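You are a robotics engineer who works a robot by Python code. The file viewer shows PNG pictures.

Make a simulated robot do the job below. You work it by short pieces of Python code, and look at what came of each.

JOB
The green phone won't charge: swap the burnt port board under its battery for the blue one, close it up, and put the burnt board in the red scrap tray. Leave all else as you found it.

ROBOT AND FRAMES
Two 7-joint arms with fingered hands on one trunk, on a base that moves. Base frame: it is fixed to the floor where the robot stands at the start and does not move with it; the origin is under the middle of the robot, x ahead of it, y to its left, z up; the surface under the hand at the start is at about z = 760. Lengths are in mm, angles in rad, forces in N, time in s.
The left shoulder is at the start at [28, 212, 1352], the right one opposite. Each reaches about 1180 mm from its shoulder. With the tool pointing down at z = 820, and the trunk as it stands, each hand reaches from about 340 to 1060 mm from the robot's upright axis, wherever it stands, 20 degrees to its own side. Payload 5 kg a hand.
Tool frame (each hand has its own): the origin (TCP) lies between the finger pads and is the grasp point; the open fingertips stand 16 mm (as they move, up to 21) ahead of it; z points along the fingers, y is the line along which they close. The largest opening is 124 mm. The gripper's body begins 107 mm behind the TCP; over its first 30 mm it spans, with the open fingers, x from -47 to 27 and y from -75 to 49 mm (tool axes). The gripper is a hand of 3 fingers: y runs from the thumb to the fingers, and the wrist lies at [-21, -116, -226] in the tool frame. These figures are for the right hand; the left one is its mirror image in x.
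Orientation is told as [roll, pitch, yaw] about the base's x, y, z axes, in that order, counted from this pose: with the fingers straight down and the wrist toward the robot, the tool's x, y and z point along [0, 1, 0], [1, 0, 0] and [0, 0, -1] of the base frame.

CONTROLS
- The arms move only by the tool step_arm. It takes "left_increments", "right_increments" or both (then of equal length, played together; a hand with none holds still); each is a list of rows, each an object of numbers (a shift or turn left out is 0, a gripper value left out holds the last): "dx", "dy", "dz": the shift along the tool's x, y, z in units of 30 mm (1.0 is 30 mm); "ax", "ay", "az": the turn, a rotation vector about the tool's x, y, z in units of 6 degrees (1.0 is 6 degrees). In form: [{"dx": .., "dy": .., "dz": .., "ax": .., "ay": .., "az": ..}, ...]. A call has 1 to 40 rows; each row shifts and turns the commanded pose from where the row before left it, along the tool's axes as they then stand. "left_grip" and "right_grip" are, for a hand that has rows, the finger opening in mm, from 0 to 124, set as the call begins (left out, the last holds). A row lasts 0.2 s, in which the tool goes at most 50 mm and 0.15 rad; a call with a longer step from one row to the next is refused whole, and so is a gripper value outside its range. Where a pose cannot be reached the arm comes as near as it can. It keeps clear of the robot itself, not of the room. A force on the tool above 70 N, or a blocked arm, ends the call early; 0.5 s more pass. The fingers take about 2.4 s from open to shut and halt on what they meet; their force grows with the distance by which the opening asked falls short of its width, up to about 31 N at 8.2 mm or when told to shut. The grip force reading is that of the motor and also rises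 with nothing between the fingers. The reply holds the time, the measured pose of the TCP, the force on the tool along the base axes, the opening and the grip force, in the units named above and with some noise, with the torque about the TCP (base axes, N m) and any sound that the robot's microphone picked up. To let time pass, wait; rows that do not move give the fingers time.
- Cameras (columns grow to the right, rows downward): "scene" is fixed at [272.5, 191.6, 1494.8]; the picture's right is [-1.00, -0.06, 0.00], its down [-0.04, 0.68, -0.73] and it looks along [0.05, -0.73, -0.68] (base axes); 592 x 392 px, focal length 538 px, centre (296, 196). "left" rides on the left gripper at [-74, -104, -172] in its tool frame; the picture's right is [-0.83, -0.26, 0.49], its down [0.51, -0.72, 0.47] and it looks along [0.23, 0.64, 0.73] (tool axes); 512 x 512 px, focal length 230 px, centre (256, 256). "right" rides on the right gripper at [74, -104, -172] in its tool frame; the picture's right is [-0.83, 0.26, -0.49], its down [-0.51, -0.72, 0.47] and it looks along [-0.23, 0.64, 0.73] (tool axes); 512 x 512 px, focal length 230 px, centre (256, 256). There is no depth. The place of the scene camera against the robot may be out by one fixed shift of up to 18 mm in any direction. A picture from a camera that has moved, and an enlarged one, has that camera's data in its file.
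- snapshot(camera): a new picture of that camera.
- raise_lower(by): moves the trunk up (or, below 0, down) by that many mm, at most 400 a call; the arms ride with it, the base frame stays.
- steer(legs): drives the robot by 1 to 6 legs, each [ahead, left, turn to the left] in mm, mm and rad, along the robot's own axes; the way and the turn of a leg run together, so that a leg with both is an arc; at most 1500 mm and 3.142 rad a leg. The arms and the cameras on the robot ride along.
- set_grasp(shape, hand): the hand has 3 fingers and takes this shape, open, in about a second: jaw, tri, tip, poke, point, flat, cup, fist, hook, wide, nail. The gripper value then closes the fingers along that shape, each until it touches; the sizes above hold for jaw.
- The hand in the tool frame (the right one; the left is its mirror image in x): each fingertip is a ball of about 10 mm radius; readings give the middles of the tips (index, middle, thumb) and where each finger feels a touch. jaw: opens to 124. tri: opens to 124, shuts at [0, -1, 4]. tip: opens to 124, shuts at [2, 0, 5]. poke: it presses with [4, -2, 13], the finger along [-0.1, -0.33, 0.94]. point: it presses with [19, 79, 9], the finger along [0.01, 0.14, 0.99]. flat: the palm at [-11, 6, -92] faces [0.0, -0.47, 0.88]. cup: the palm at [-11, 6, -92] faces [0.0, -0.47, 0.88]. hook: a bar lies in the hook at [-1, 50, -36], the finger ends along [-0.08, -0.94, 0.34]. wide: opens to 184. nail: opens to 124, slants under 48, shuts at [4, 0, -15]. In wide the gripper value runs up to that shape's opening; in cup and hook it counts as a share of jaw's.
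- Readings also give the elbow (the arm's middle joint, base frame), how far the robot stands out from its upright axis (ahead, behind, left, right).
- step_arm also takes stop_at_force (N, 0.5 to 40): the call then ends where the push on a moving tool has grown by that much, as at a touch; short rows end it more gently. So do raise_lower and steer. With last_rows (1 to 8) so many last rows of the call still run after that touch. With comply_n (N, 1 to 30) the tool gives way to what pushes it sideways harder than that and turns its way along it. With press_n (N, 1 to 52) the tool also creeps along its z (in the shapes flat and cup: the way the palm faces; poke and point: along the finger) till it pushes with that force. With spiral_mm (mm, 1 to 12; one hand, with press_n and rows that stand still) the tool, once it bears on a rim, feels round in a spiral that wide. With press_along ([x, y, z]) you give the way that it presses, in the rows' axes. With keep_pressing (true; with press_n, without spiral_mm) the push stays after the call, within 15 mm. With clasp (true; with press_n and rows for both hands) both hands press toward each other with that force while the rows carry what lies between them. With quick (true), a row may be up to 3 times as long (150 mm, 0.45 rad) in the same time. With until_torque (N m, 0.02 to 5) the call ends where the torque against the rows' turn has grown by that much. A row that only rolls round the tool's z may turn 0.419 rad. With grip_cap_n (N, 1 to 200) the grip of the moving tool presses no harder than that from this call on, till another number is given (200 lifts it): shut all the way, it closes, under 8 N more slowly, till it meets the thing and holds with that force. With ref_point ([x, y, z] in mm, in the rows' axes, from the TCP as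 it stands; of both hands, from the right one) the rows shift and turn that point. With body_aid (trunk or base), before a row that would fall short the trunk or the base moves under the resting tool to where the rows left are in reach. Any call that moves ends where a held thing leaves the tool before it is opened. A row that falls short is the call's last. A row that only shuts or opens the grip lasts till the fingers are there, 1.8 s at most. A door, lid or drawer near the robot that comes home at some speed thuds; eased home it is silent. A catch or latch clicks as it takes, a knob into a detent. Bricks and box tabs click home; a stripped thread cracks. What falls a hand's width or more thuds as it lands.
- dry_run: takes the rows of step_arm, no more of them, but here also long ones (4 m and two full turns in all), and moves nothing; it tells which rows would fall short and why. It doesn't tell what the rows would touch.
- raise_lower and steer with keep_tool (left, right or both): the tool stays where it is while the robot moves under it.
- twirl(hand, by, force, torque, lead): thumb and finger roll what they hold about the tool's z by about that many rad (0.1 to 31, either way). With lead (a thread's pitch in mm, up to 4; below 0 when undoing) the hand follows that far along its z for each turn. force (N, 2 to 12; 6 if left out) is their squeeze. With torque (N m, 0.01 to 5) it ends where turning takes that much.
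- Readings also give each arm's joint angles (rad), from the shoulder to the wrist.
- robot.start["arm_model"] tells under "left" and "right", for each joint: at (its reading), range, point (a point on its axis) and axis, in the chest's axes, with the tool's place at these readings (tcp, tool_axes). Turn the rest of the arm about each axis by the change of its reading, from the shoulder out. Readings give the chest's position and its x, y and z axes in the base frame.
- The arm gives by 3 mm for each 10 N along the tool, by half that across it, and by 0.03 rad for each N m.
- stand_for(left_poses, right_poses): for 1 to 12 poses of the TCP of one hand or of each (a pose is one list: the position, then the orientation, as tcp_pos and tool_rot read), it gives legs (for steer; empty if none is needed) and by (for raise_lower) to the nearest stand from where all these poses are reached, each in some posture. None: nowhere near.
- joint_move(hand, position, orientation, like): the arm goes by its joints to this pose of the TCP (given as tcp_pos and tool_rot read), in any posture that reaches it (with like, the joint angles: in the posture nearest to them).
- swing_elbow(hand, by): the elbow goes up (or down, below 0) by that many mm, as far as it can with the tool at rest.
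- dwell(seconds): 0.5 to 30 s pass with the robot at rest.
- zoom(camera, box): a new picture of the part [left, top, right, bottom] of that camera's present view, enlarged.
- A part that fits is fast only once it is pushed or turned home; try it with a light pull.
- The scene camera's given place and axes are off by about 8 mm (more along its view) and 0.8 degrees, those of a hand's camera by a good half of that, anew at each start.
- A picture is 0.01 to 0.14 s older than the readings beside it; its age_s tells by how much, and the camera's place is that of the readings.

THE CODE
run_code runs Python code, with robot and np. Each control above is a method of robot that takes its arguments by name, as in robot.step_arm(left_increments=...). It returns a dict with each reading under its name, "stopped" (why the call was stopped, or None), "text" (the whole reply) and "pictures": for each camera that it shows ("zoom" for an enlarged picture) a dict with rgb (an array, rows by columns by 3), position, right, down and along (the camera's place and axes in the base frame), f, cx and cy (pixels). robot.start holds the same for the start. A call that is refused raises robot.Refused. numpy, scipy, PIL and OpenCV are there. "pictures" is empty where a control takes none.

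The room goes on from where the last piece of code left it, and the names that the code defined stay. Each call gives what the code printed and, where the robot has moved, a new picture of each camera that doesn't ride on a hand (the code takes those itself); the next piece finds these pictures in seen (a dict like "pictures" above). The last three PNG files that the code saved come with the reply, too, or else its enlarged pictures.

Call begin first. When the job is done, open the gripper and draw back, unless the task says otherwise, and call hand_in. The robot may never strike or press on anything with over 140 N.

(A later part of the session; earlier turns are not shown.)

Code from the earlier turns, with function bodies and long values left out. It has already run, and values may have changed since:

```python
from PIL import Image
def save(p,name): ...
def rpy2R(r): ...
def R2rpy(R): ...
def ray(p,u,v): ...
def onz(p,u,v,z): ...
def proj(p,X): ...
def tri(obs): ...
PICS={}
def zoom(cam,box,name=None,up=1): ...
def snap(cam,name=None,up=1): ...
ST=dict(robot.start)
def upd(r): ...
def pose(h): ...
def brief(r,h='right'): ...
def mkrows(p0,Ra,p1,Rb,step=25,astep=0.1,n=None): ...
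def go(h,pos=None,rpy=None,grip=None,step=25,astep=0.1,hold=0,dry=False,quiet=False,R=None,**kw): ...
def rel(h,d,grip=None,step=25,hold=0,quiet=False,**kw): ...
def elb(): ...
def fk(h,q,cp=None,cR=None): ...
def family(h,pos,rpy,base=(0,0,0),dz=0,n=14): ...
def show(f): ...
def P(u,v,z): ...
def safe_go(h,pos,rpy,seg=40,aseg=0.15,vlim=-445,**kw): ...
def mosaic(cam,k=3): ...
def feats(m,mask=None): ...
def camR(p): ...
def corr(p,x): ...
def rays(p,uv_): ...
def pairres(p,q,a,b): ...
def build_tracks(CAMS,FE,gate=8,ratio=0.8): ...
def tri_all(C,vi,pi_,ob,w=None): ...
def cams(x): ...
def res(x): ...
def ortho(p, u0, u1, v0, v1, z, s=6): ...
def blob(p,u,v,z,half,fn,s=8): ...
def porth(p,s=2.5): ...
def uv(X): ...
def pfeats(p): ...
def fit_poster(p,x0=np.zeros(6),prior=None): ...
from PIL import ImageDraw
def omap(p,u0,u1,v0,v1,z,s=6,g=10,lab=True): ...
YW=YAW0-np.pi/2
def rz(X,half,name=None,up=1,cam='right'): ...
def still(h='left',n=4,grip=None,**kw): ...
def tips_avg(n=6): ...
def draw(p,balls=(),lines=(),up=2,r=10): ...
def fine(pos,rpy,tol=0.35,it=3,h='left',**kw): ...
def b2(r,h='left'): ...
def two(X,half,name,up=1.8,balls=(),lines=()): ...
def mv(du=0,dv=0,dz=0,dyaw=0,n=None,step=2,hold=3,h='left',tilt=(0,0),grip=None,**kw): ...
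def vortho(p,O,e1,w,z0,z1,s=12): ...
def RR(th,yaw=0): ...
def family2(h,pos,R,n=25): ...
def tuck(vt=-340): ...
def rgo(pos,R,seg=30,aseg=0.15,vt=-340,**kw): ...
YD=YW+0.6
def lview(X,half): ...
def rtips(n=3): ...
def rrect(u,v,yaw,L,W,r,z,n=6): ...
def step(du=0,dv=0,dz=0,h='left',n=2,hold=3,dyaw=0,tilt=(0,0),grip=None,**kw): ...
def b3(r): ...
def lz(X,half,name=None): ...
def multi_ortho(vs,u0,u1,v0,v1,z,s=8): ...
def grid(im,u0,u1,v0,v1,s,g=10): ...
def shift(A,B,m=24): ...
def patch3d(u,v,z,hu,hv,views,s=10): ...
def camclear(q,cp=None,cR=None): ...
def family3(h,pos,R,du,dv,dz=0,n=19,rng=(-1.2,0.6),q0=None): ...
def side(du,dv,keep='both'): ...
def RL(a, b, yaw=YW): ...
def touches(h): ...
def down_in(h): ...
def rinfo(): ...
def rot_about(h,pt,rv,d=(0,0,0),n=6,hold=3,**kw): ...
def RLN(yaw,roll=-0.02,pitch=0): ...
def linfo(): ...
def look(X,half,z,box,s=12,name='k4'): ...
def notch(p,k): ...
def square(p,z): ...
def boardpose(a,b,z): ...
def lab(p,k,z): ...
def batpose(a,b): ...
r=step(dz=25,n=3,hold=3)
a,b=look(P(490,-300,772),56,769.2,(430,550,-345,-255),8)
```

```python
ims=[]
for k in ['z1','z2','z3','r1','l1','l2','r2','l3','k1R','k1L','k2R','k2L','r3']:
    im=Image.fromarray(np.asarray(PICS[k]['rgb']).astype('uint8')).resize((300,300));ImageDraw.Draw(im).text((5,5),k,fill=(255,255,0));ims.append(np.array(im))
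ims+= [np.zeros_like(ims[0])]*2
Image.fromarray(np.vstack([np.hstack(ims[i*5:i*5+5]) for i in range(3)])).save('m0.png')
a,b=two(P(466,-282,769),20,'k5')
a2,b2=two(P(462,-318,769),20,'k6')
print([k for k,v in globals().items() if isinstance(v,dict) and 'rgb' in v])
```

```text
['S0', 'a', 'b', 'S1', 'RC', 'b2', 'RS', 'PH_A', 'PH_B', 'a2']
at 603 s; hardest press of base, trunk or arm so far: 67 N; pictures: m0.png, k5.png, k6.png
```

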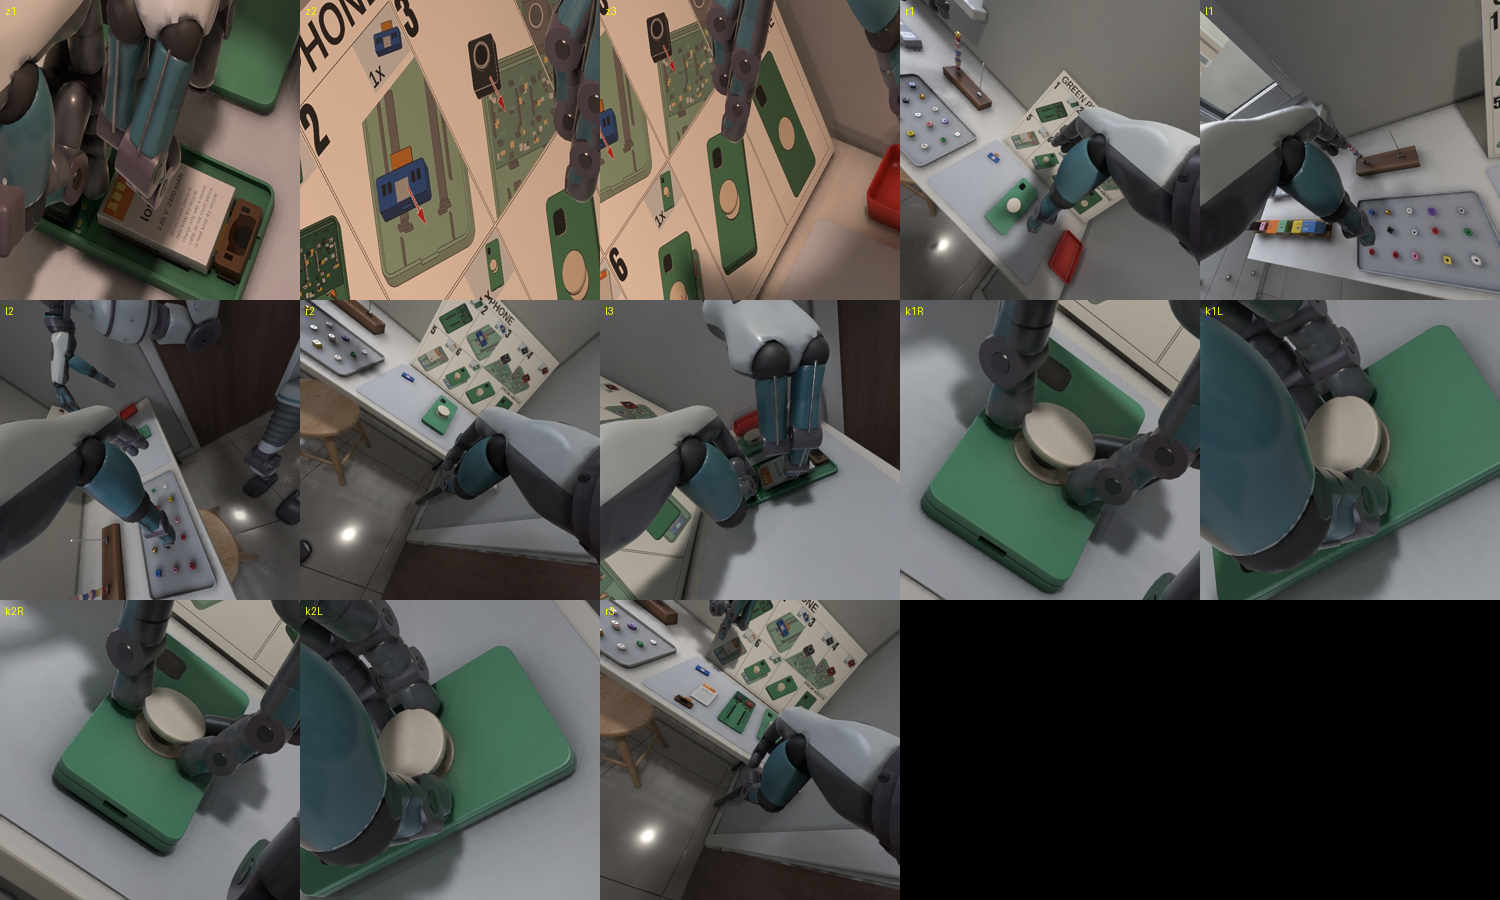

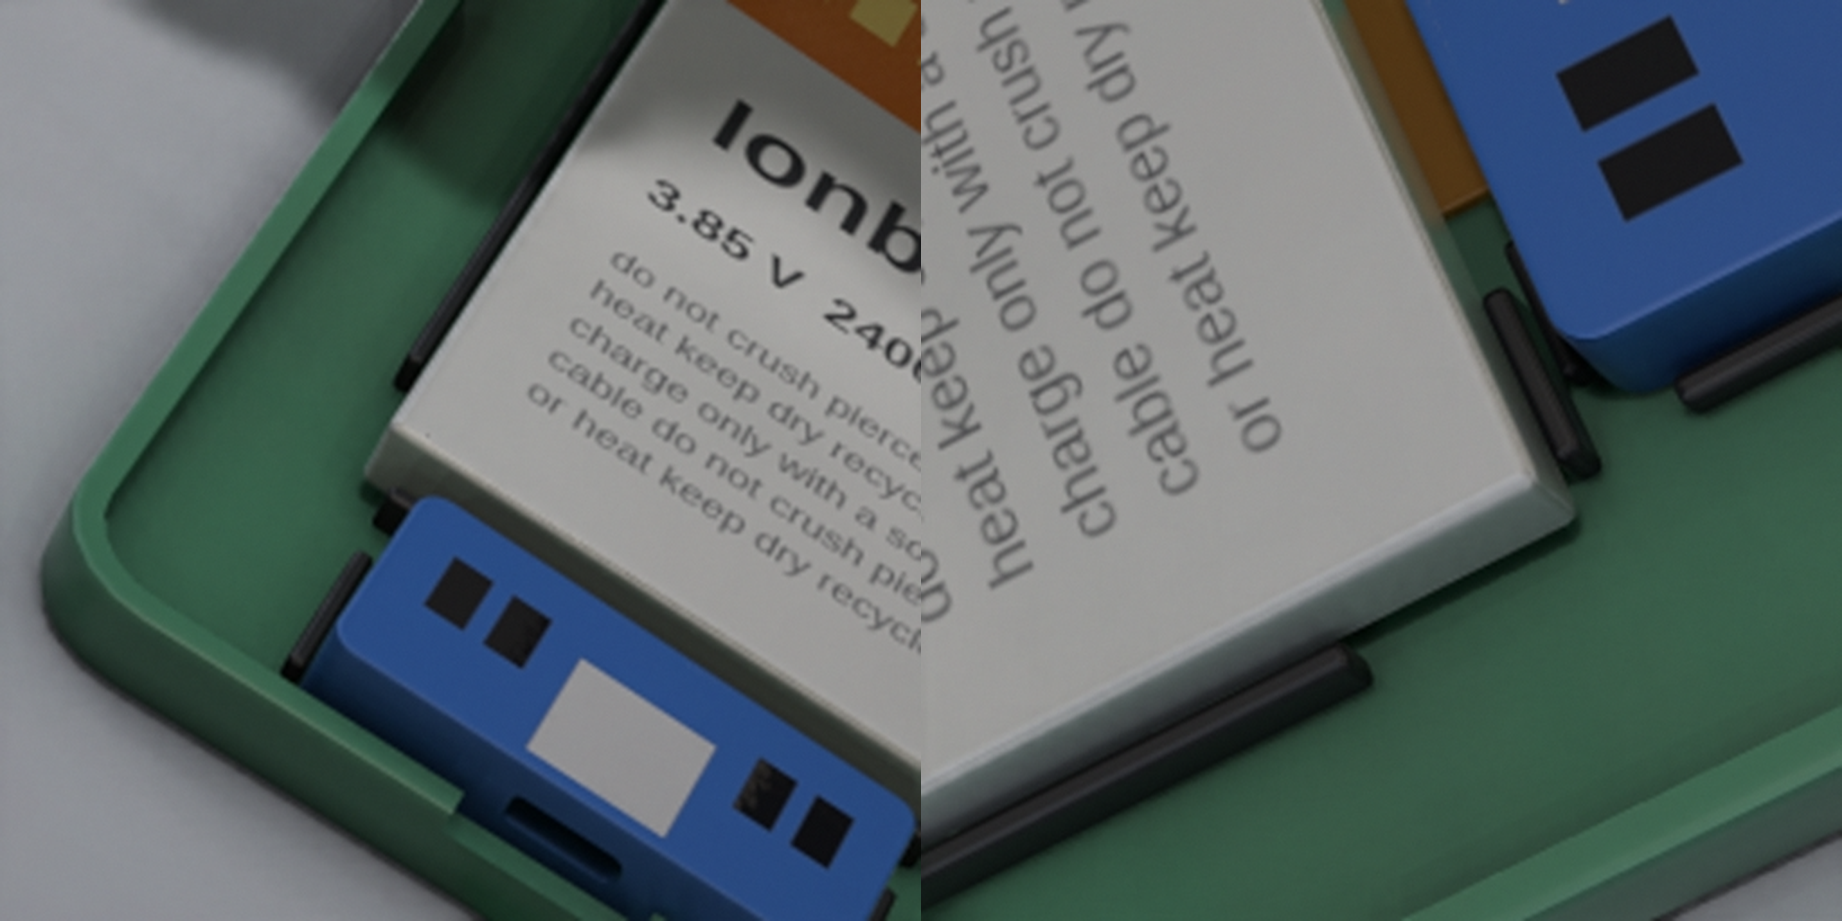

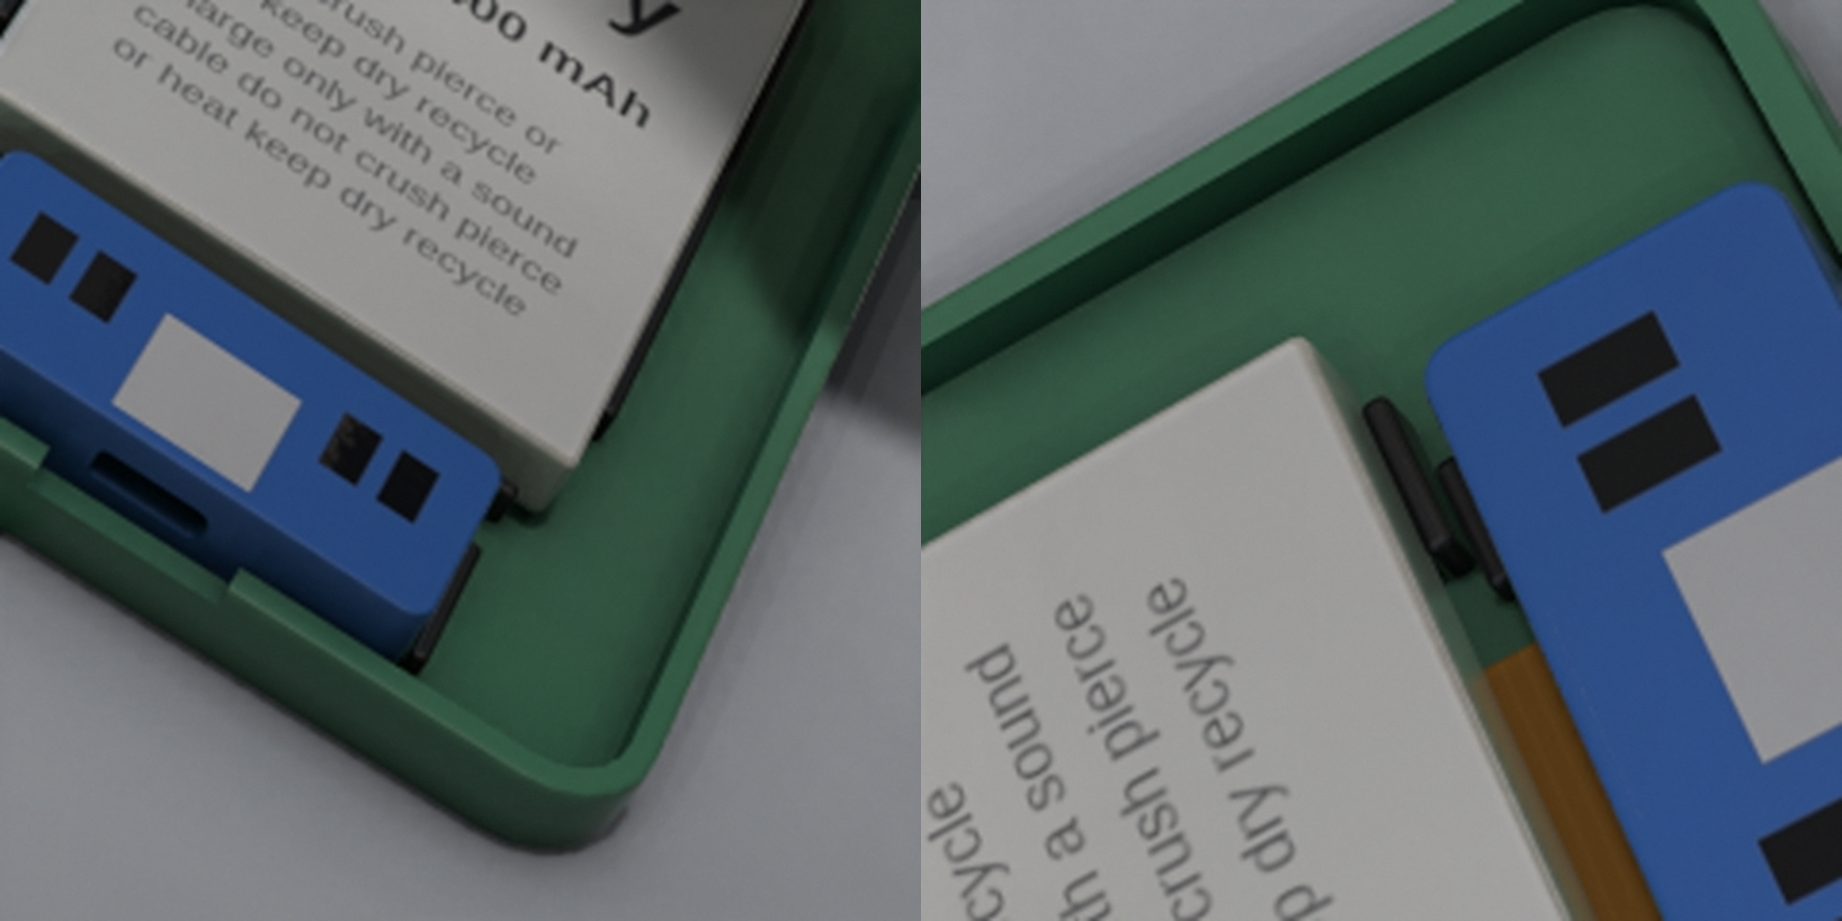

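```python
r=step(dz=38,n=3,hold=1);b3(r)
r=upd(robot.set_grasp(shape='tri',hand='left'));b3(r)
r=still('left',10,grip=4,grip_cap_n=10);b3(r)
p,R=pose('left');print([uv(p+R@np.array(x)) for x in ST['left_fingertips']], YD-YW)
r=go('left',P(497,-298.5,795),hold=3,quiet=True,step=12);b3(r)
p,R=pose('left');print([uv(p+R@np.array(x)) for x in ST['left_fingertips']])
a,b=look(P(497,-300,776),56,773.1,(430,550,-345,-255),8)
```

```text
L [ 493.7 -299.3  836.2] F [ 0.7  0.4 -0.3] T [ 0.04  0.01 -0.01] gap 43.0 | R [ 305.9 -373.   835.6] F [-0.2  0.   0.2] gap 5.7 []
L [ 493.5 -299.4  836.1] F [-1.   0.4 -0.8] T [-0.03 -0.    0.02] gap 113.8 | R [ 306.  -373.1  835.7] F [-0.9  0.5  0.7] gap 5.7 []
L [ 493.7 -299.3  836.1] F [0.  0.  0.1] T [ 0.03 -0.02 -0.02] gap 41.0 | R [ 305.9 -373.   835.7] F [-0.  0.  0.] gap 5.7 []
[array([ 484.6, -367.5,  832.1]), array([ 505.5, -309.2,  831.1]), array([ 492.2, -281.4,  832.2])] 0.6000000000000001
L [ 499.2 -298.1  796.5] F [ 0.4 -0.  -0.1] T [0.01 0.03 0.  ] gap 37.7 | R [ 305.9 -373.   835.7] F [-0.1  0.  -0.1] gap 5.7 []
[array([ 489.9, -363.9,  792.2]), array([ 511.6, -306.4,  793.5]), array([ 497.7, -288.8,  793.8])]
at 615 s; hardest press of base, trunk or arm so far: 67 N; pictures: scene, k4.png, m1.png
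```

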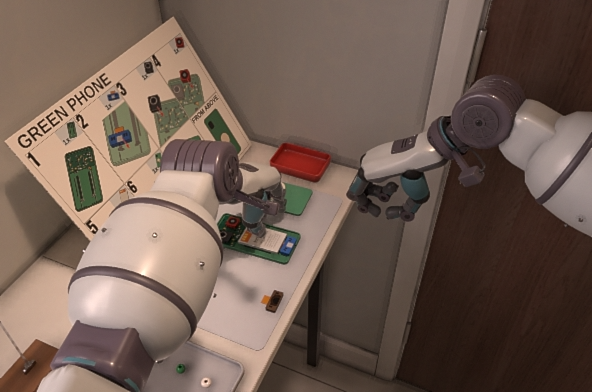

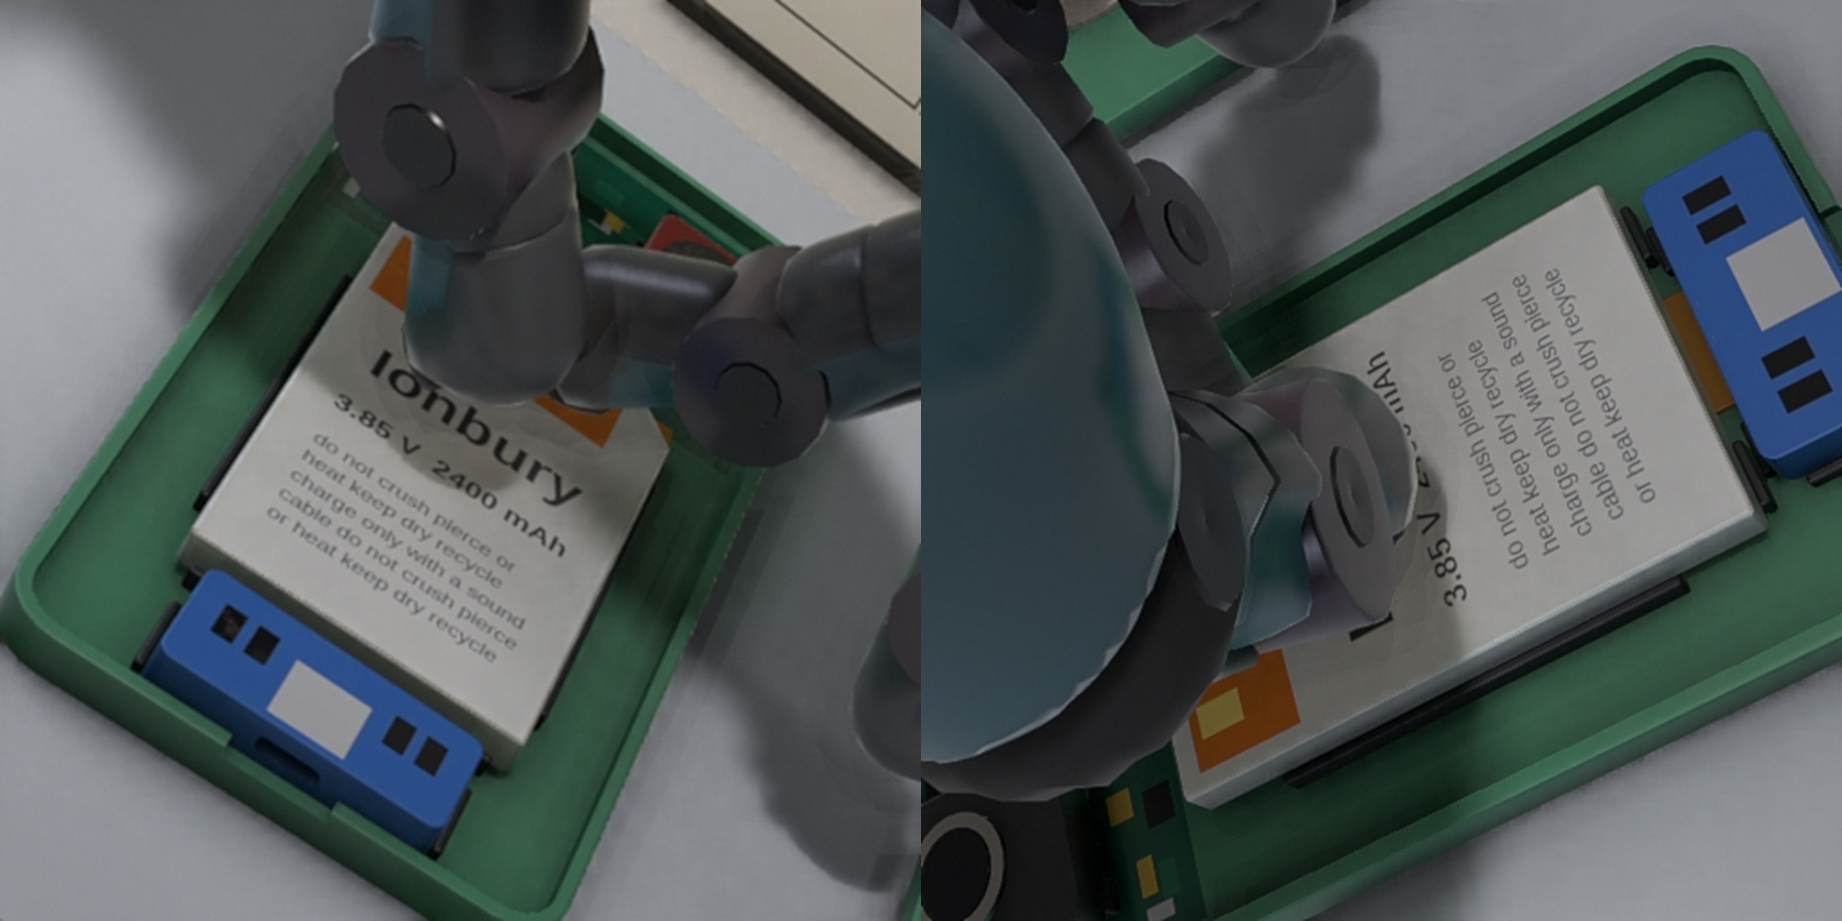

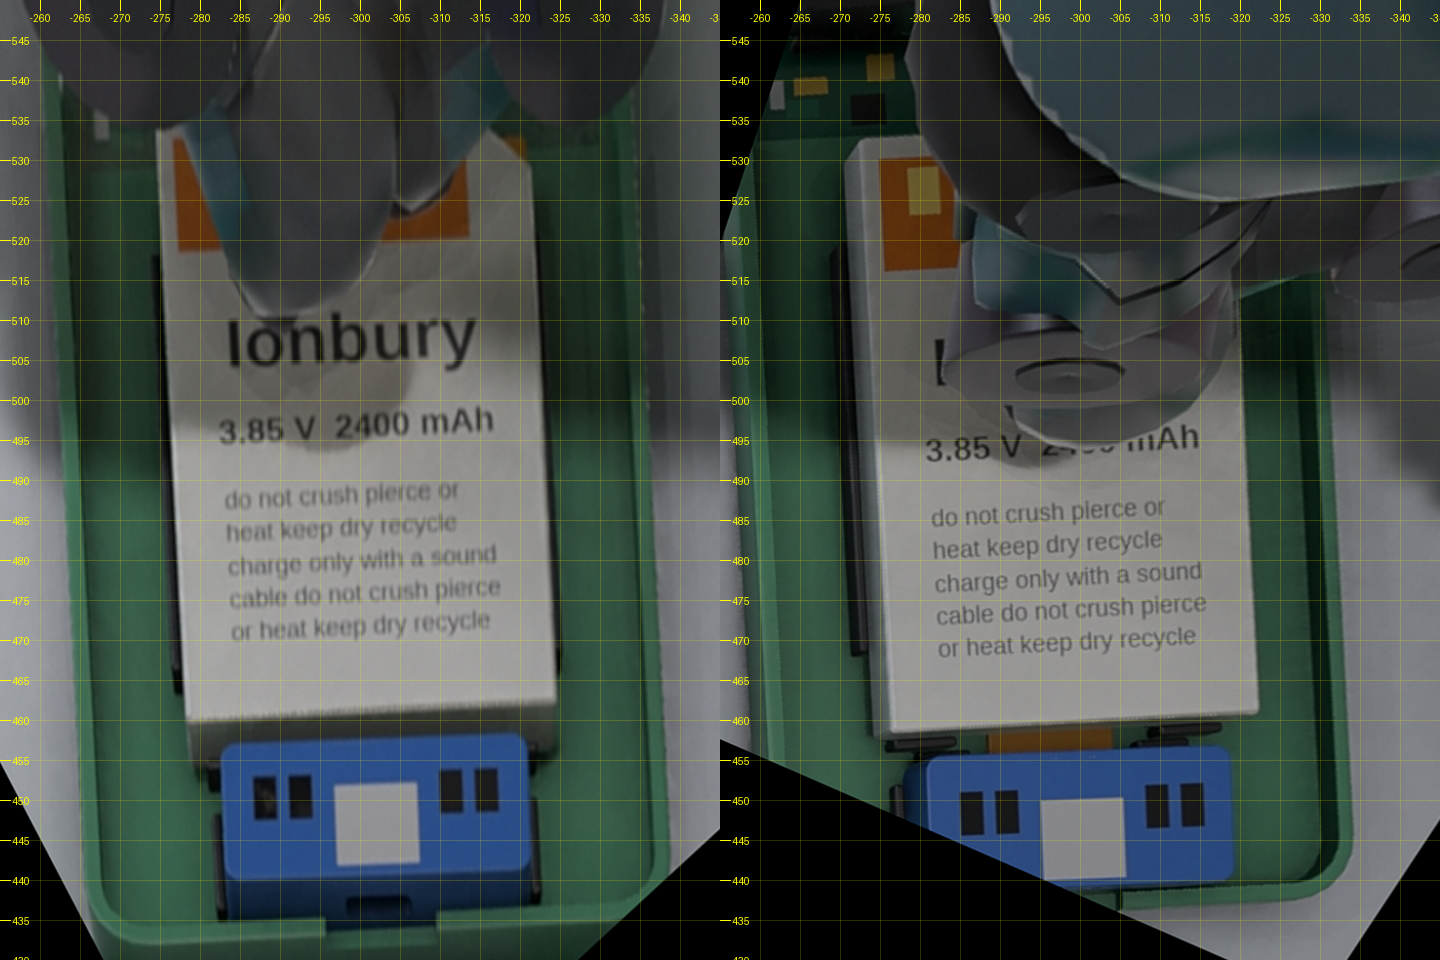

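```python
print(r['text'][:1800])
r=step(dz=30,n=3,hold=1);b3(r)
r=still('left',6,grip=60,grip_cap_n=200);b3(r);print(ST['left_fingertips'])
r=still('left',8,grip=8);b3(r);print(ST['left_fingertips'])
```

```text
time: 614.8
left_tcp_pos: [369.9, -448.6, 796.5]
left_tool_rot: [-0.002, -0.02, -1.861]
left_ft_force: [-0.4, 0.4, -0.2]
left_mean force: [0.36, -0.16, -0.13]
left_ft_torque: [0.02, 0.03, 0.0]
left_finger_gap: 37.7
left_grasp_force: 9.6
left_shape: tri
left_fingertips: [[-12.7, 65.1, 5.6], [11.9, 8.9, 3.2], [-1.0, -9.4, 2.5]]
left_joint angles: [1.011, 0.086, -1.127, 1.309, 0.829, -0.967, -0.171]
left_elbow: [464.0, 100.5, 1021.2]
right_tcp_pos: [162.7, -454.2, 835.7]
right_tool_rot: [-0.001, 0.0, -0.299]
right_ft_force: [0.0, 0.2, -0.3]
right_mean force: [-0.08, 0.08, -0.13]
right_ft_torque: [-0.01, 0.0, -0.01]
right_finger_gap: 5.7
right_grasp_force: 0.0
right_shape: nail
right_fingertips: [[5.4, 12.5, -14.2], [-12.9, -4.1, -57.3], [2.9, -14.5, -16.5]]
right_joint angles: [-0.01, 0.665, 0.182, 2.047, 0.867, -1.182, -0.26]
right_elbow: [-315.4, -194.6, 979.6]
left joints allow a turn about the tool's z of: [1.396, -2.443]
trunk travel left (down, up): [-535.0, 28.0]
robot x, y, heading: [39.6, 180.0, -0.705]
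stands out: [707.0, 260.0, 310.0, 598.0]
chest position: [45.5, 173.1, 1356.8]
chest axes: [[0.7401, -0.6319, -0.23], [0.6493, 0.7605, 0.0], [0.1749, -0.1494, 0.9732]]
hardest press of base, trunk or arm so far: 67 N
L [ 499.2 -297.   824. ] F [-0.5  0.5  0.3] T [-0.02 -0.02 -0.02] gap 36.3 | R [ 305.9 -373.1  835.5] F [-0.2 -0.3 -0.6] gap 5.7 []
L [ 499.2 -297.3  824.1] F [ 0.  -0.   0.2] T [-0.03  0.04  0.01] gap 59.7 | R [ 305.9 -373.   835.7] F [ 0.1 -0.1 -0.1] gap 5.7 []
[[-11.7, 39.7, 5.2], [12.1, 38.9, 5.5], [-0.6, -40.3, 3.3]]
L [ 499.2 -297.3  824.1] F [-0.1  0.2  0. ] T [-0.02  0.03 -0.03] gap 7.3 | R [ 305.9 -373.   835.7] F [-0.  0. -0.] gap 5.7 []
[[-12.6, 13.2, 4.4], [12.3, 14.4, 4.7], [-0.1, -14.5, 3.7]]
at 624 s; hardest press of base, trunk or arm so far: 67 N; pictures: scene
```

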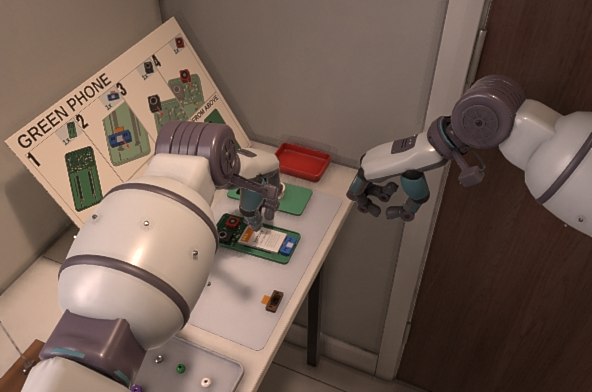

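```python
r=go('left',P(497,-294.5,792),hold=2,quiet=True,step=12);b3(r)
r=step(dz=-10,n=10,hold=0,stop_at_force=2);b3(r)
r=still('left',10,press_n=8,press_along=down_in('left'));b3(r);touches('left')
r=step(dz=12,n=3,hold=1);b3(r)
r=step(dz=35,n=3,hold=3);b3(r)
a,b=look(P(497,-300,776),56,773.1,(430,550,-345,-255),8)
```

```text
L [ 497.2 -296.2  792.9] F [-0.  -0.2 -0.5] T [-0.01 -0.    0.01] gap 7.3 | R [ 305.9 -373.   835.8] F [-0.1  0.   0.2] gap 5.7 []
L [ 496.2 -294.3  789.8] F [-0.1 -0.6  1.4] T [-0.04  0.02 -0.03] gap 7.3 | R [ 305.8 -373.   835.6] F [ 0.   0.9 -0.7] gap 5.7 ['stopped in row 6 (left hand): the force on the tool changed by as much as was asked; the commanded pose now li']
L [ 496.  -297.5  789.8] F [ 0.1 -0.4  7.8] T [0.14 0.08 0.03] gap 7.1 | R [ 305.7 -372.6  834.8] F [-0.1  0.  -0. ] gap 5.7 []
left touch [array([ 489.9, -313.7,  774.4]), None, array([ 490.7, -278.2,  772.5])]
L [ 496.2 -294.9  796.1] F [ 0.  -0.1  0. ] T [0.01 0.03 0.01] gap 6.4 | R [ 304.7 -373.4  836.3] F [ 0.3 -0.3 -0.5] gap 5.7 []
L [ 496.6 -294.4  833.1] F [-0.6  0.6 -0.1] T [-0.02  0.02 -0.01] gap 6.0 | R [ 304.7 -373.3  836.2] F [-0.3  0.2 -0.1] gap 5.7 []
at 631 s; hardest press of base, trunk or arm so far: 67 N; pictures: scene, k4.png, m1.png
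```

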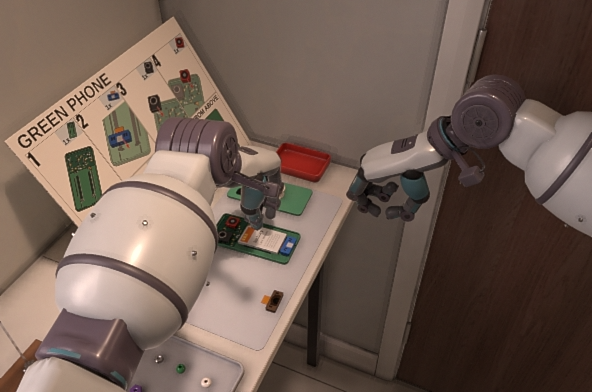

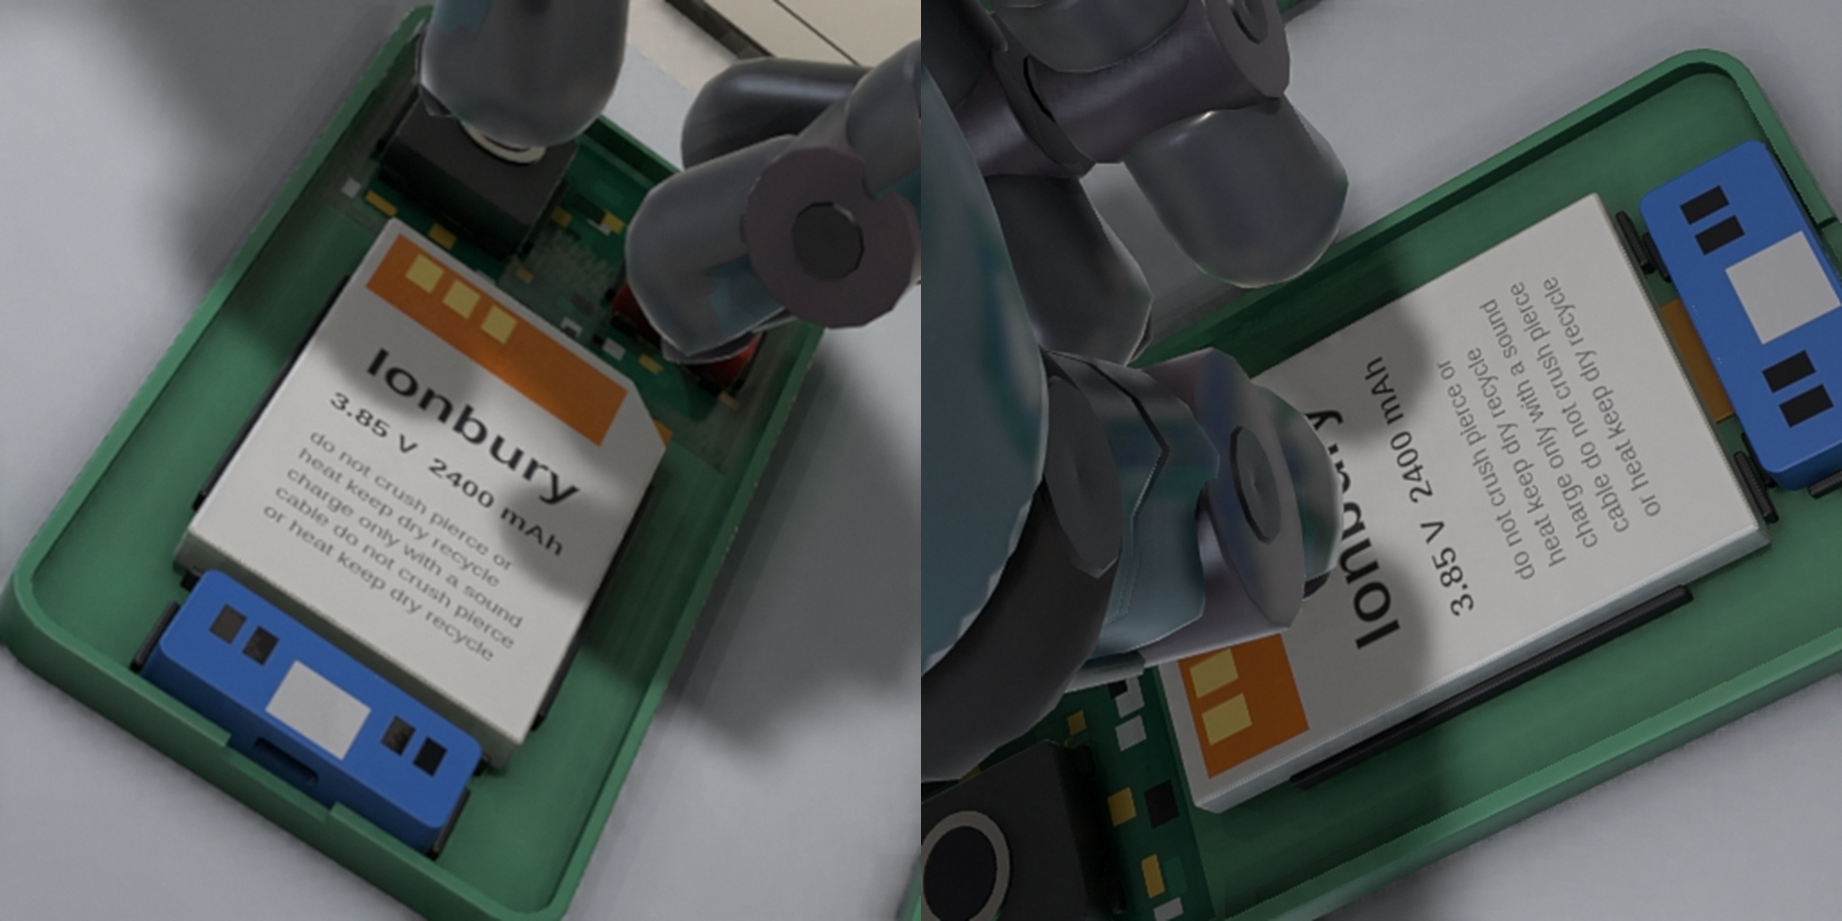

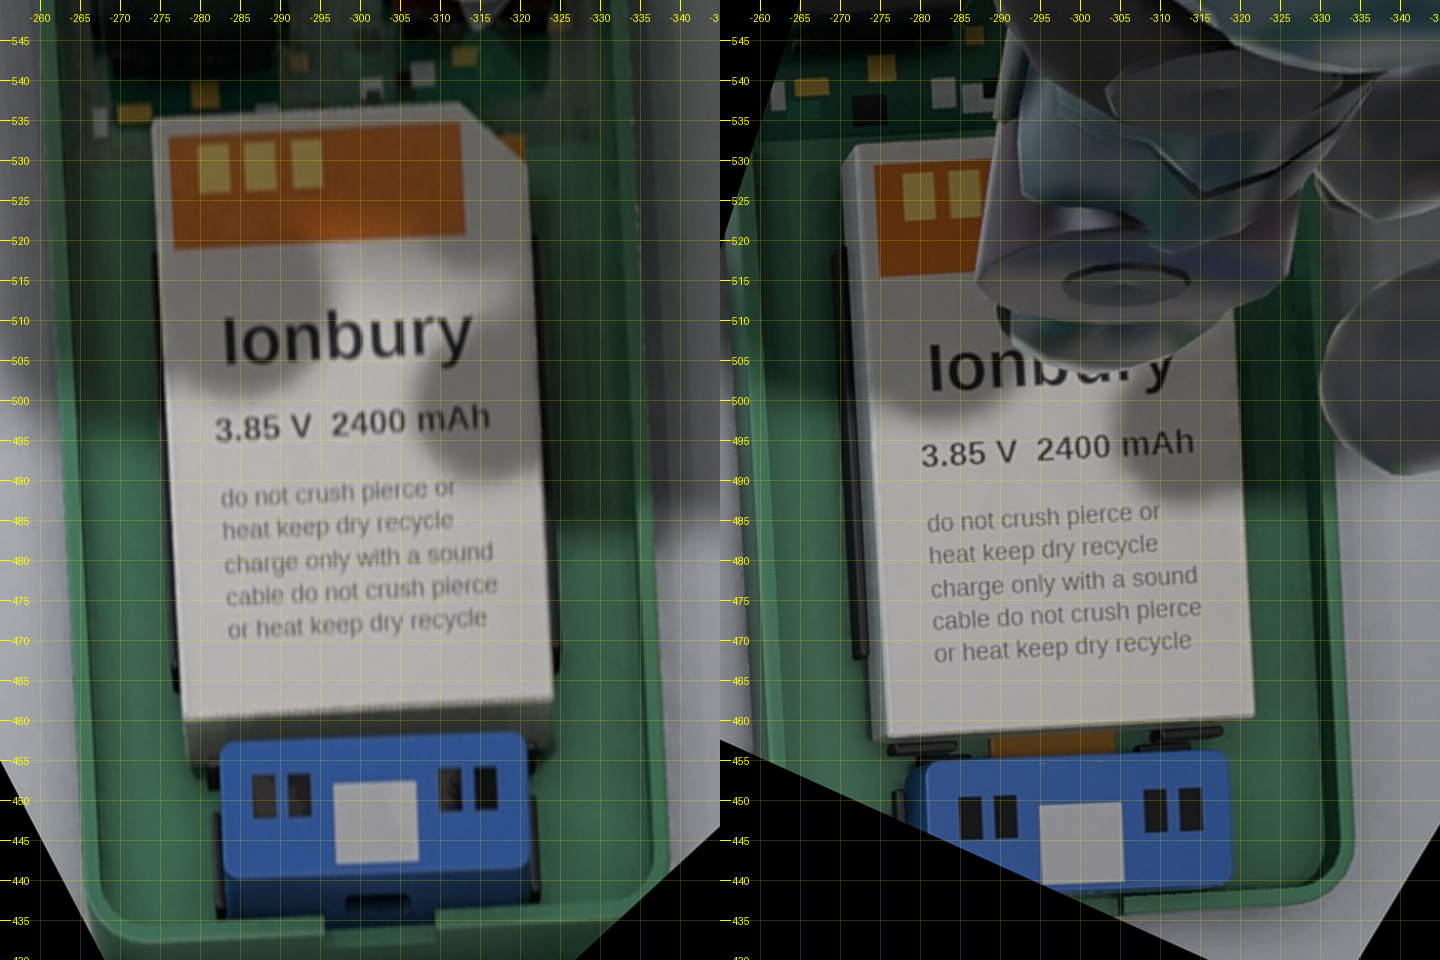

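```python
r=go('left',P(524,-407,786),rpy=[0,0,YD],dry=True)
```

```text
every row is in reach
left fingertips at the last pose, as now bent (base frame): [[348.0, -577.0, 781.0], [371.0, -571.0, 781.0], [352.0, -546.0, 782.0]]
at 631 s; hardest press of base, trunk or arm so far: 67 N; pictures: scene
```

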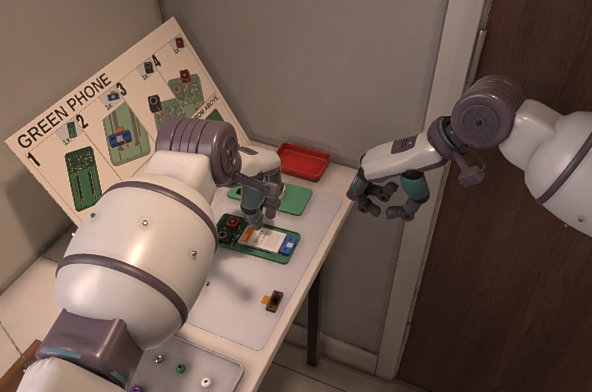

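```python
r=go('left',P(524,-407,825),rpy=[0,0,YW+0.45],grip=52,hold=3,quiet=True,step=18,astep=0.06);b3(r)
a,b=look(P(515,-299,768),90,769.2,(425,605,-345,-252),5.6,name='k3');PH_A,PH_B=a,b
Image.open('m1.png').save('m0.png')
a,b=look(P(530,-407,772),90,768.6,(445,625,-455,-360),5.6);CV_A,CV_B=a,b
```

```text
L [ 524.3 -408.1  823.7] F [ 0.3 -0.4 -0. ] T [ 0.01 -0.01  0.  ] gap 48.0 | R [ 304.4 -373.5  835.9] F [-0.2 -0.1  0.2] gap 5.7 []
at 634 s; hardest press of base, trunk or arm so far: 67 N; pictures: scene, m0.png, k4.png, m1.png
```

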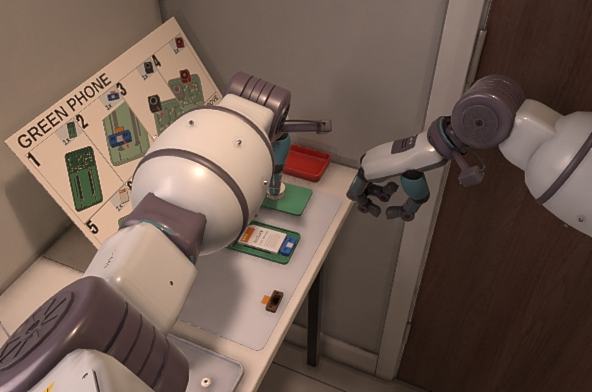

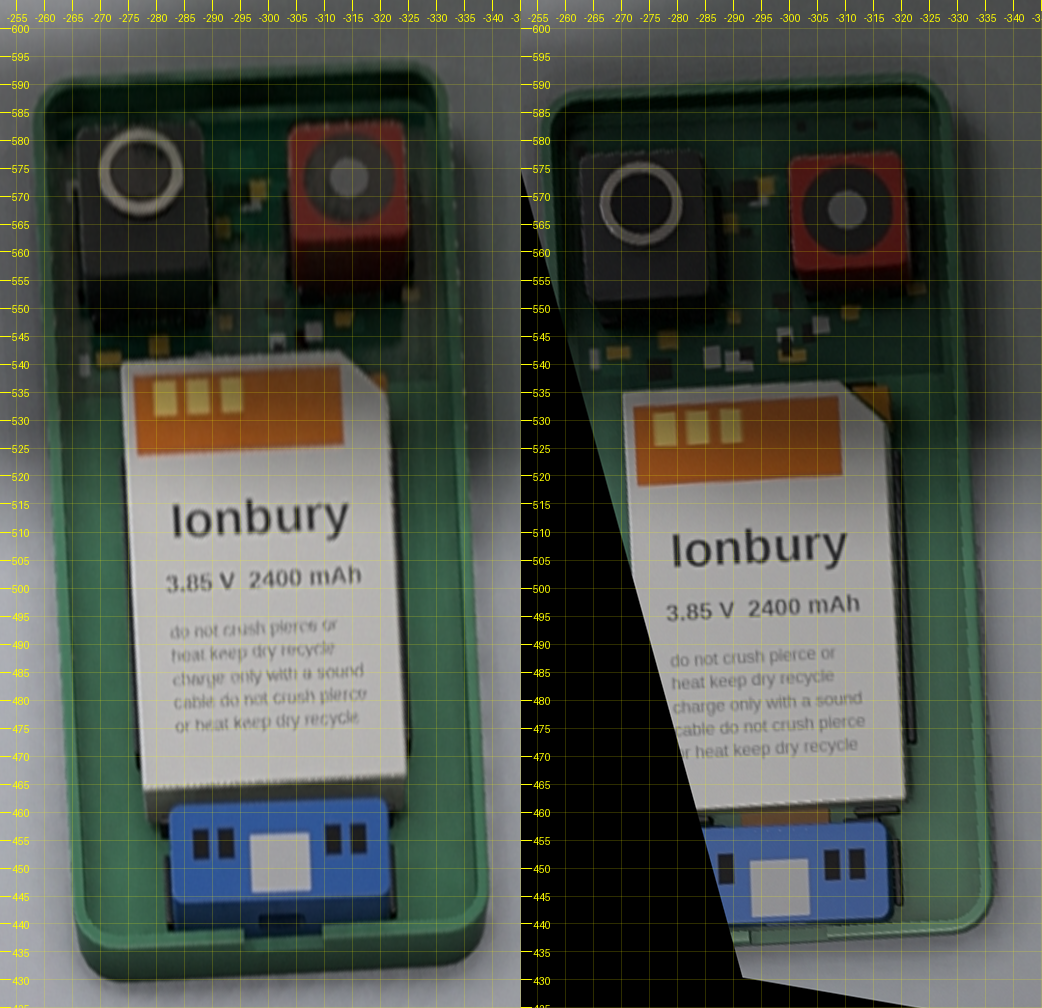

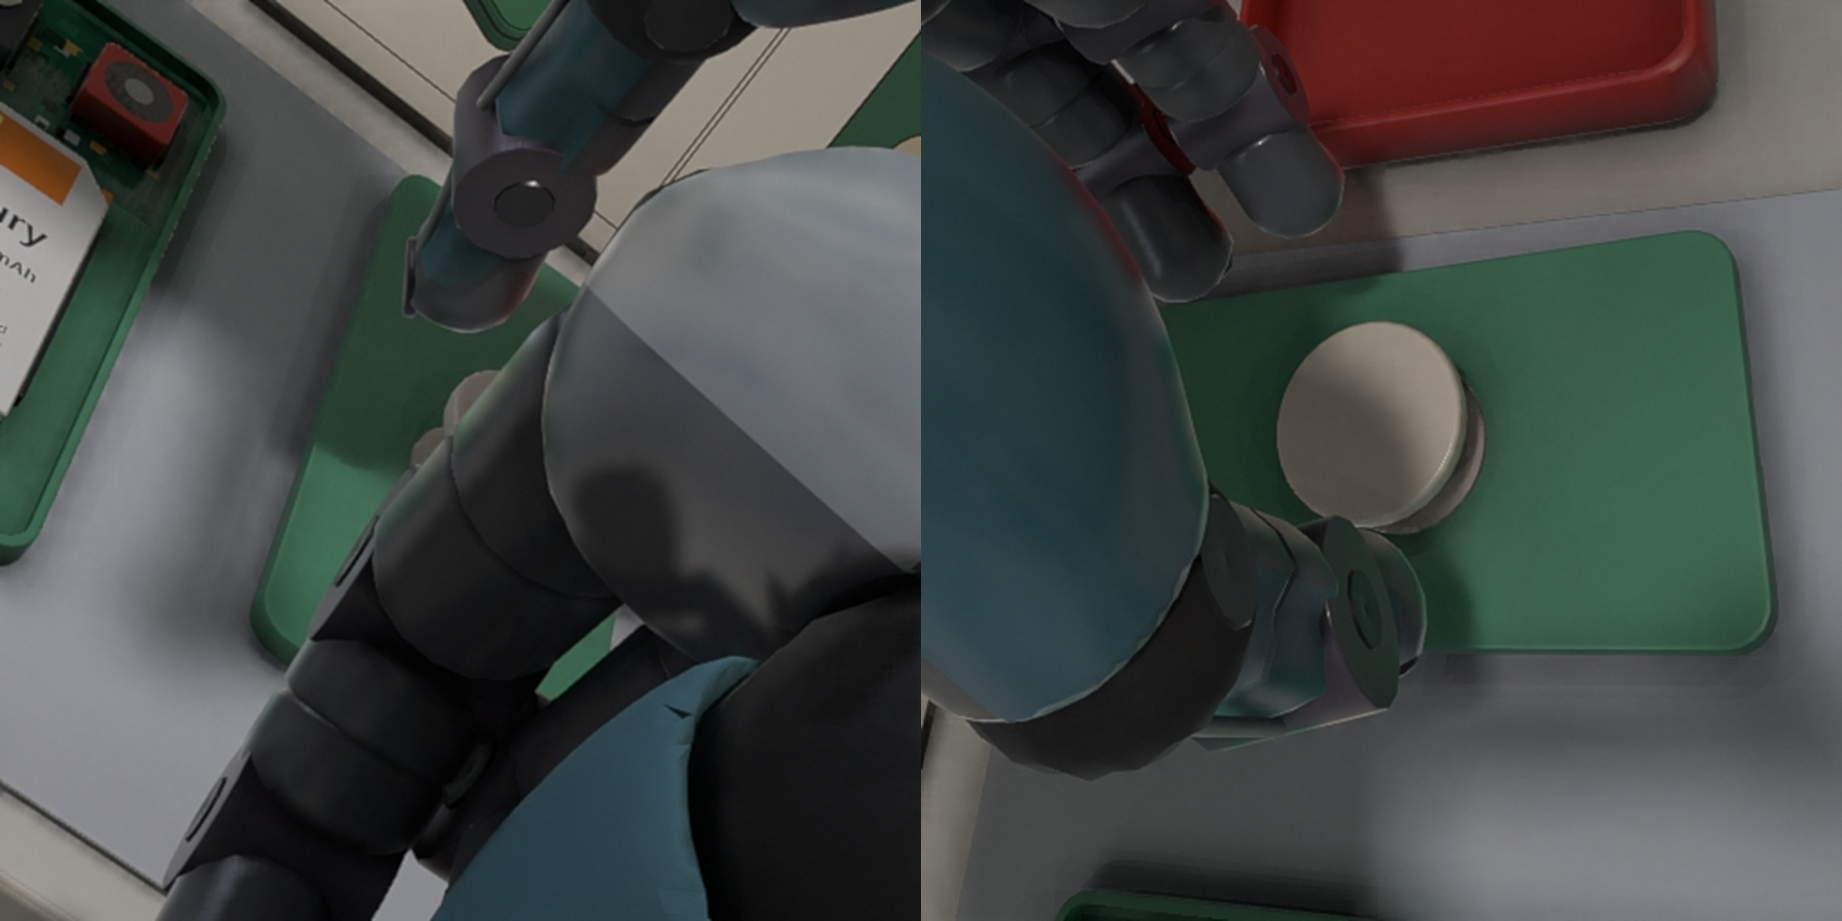

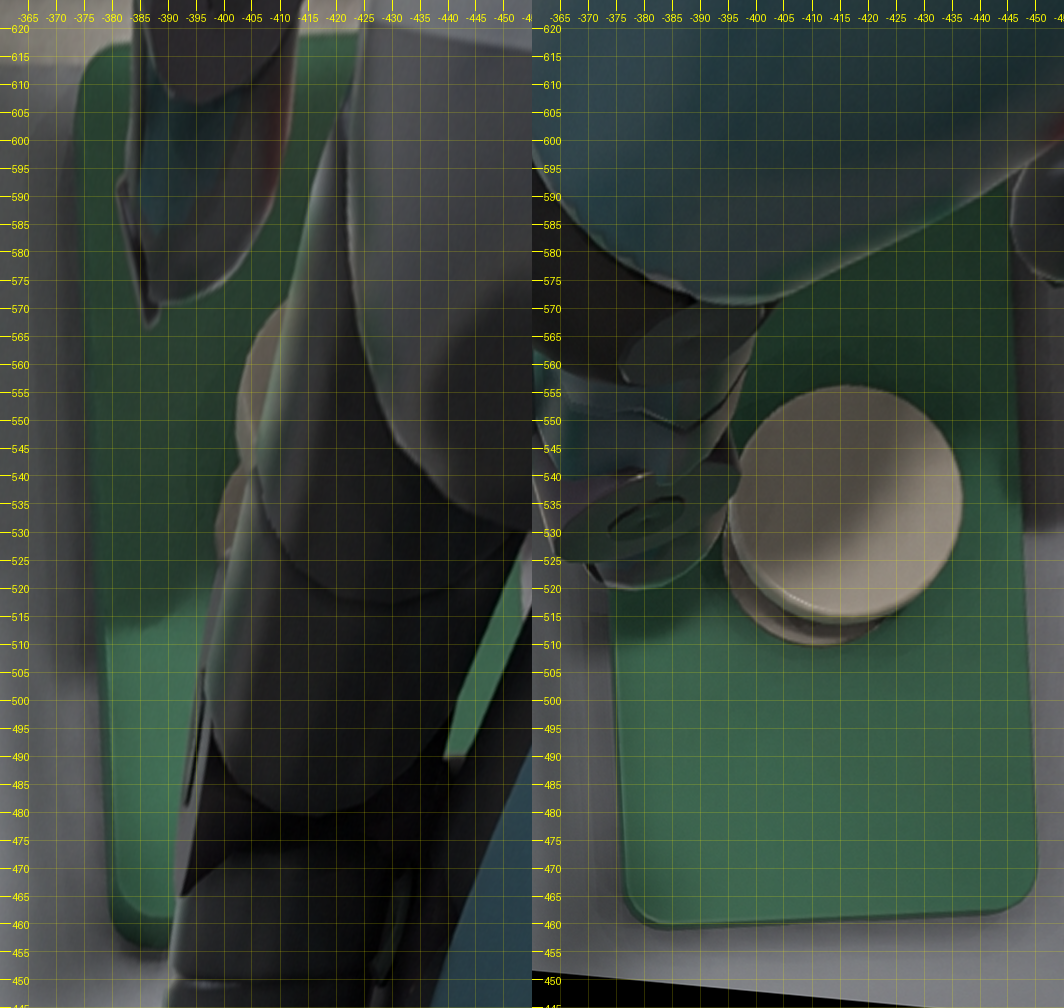

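```python
print(uv(b['position']))
Image.fromarray(np.hstack([omap(b,495,560,-445,-375,786,10,5),omap(b,450,515,-455,-370,770.5,10,5)])).save('m1.png')
p,R=pose('left');print([uv(p+R@np.array(x)) for x in ST['left_fingertips']],ST['left_fingertips'])
```

```text
[ 418.  -347.8  990.5]
[array([ 528.8, -444.8,  819.4]), array([ 551.1, -433.8,  818.6]), array([ 508.8, -374.1,  820.2])] [[-11.8, 35.1, 4.2], [13.0, 34.8, 5.1], [0.6, -37.3, 3.6]]
at 634 s; hardest press of base, trunk or arm so far: 67 N; pictures: m1.png
```

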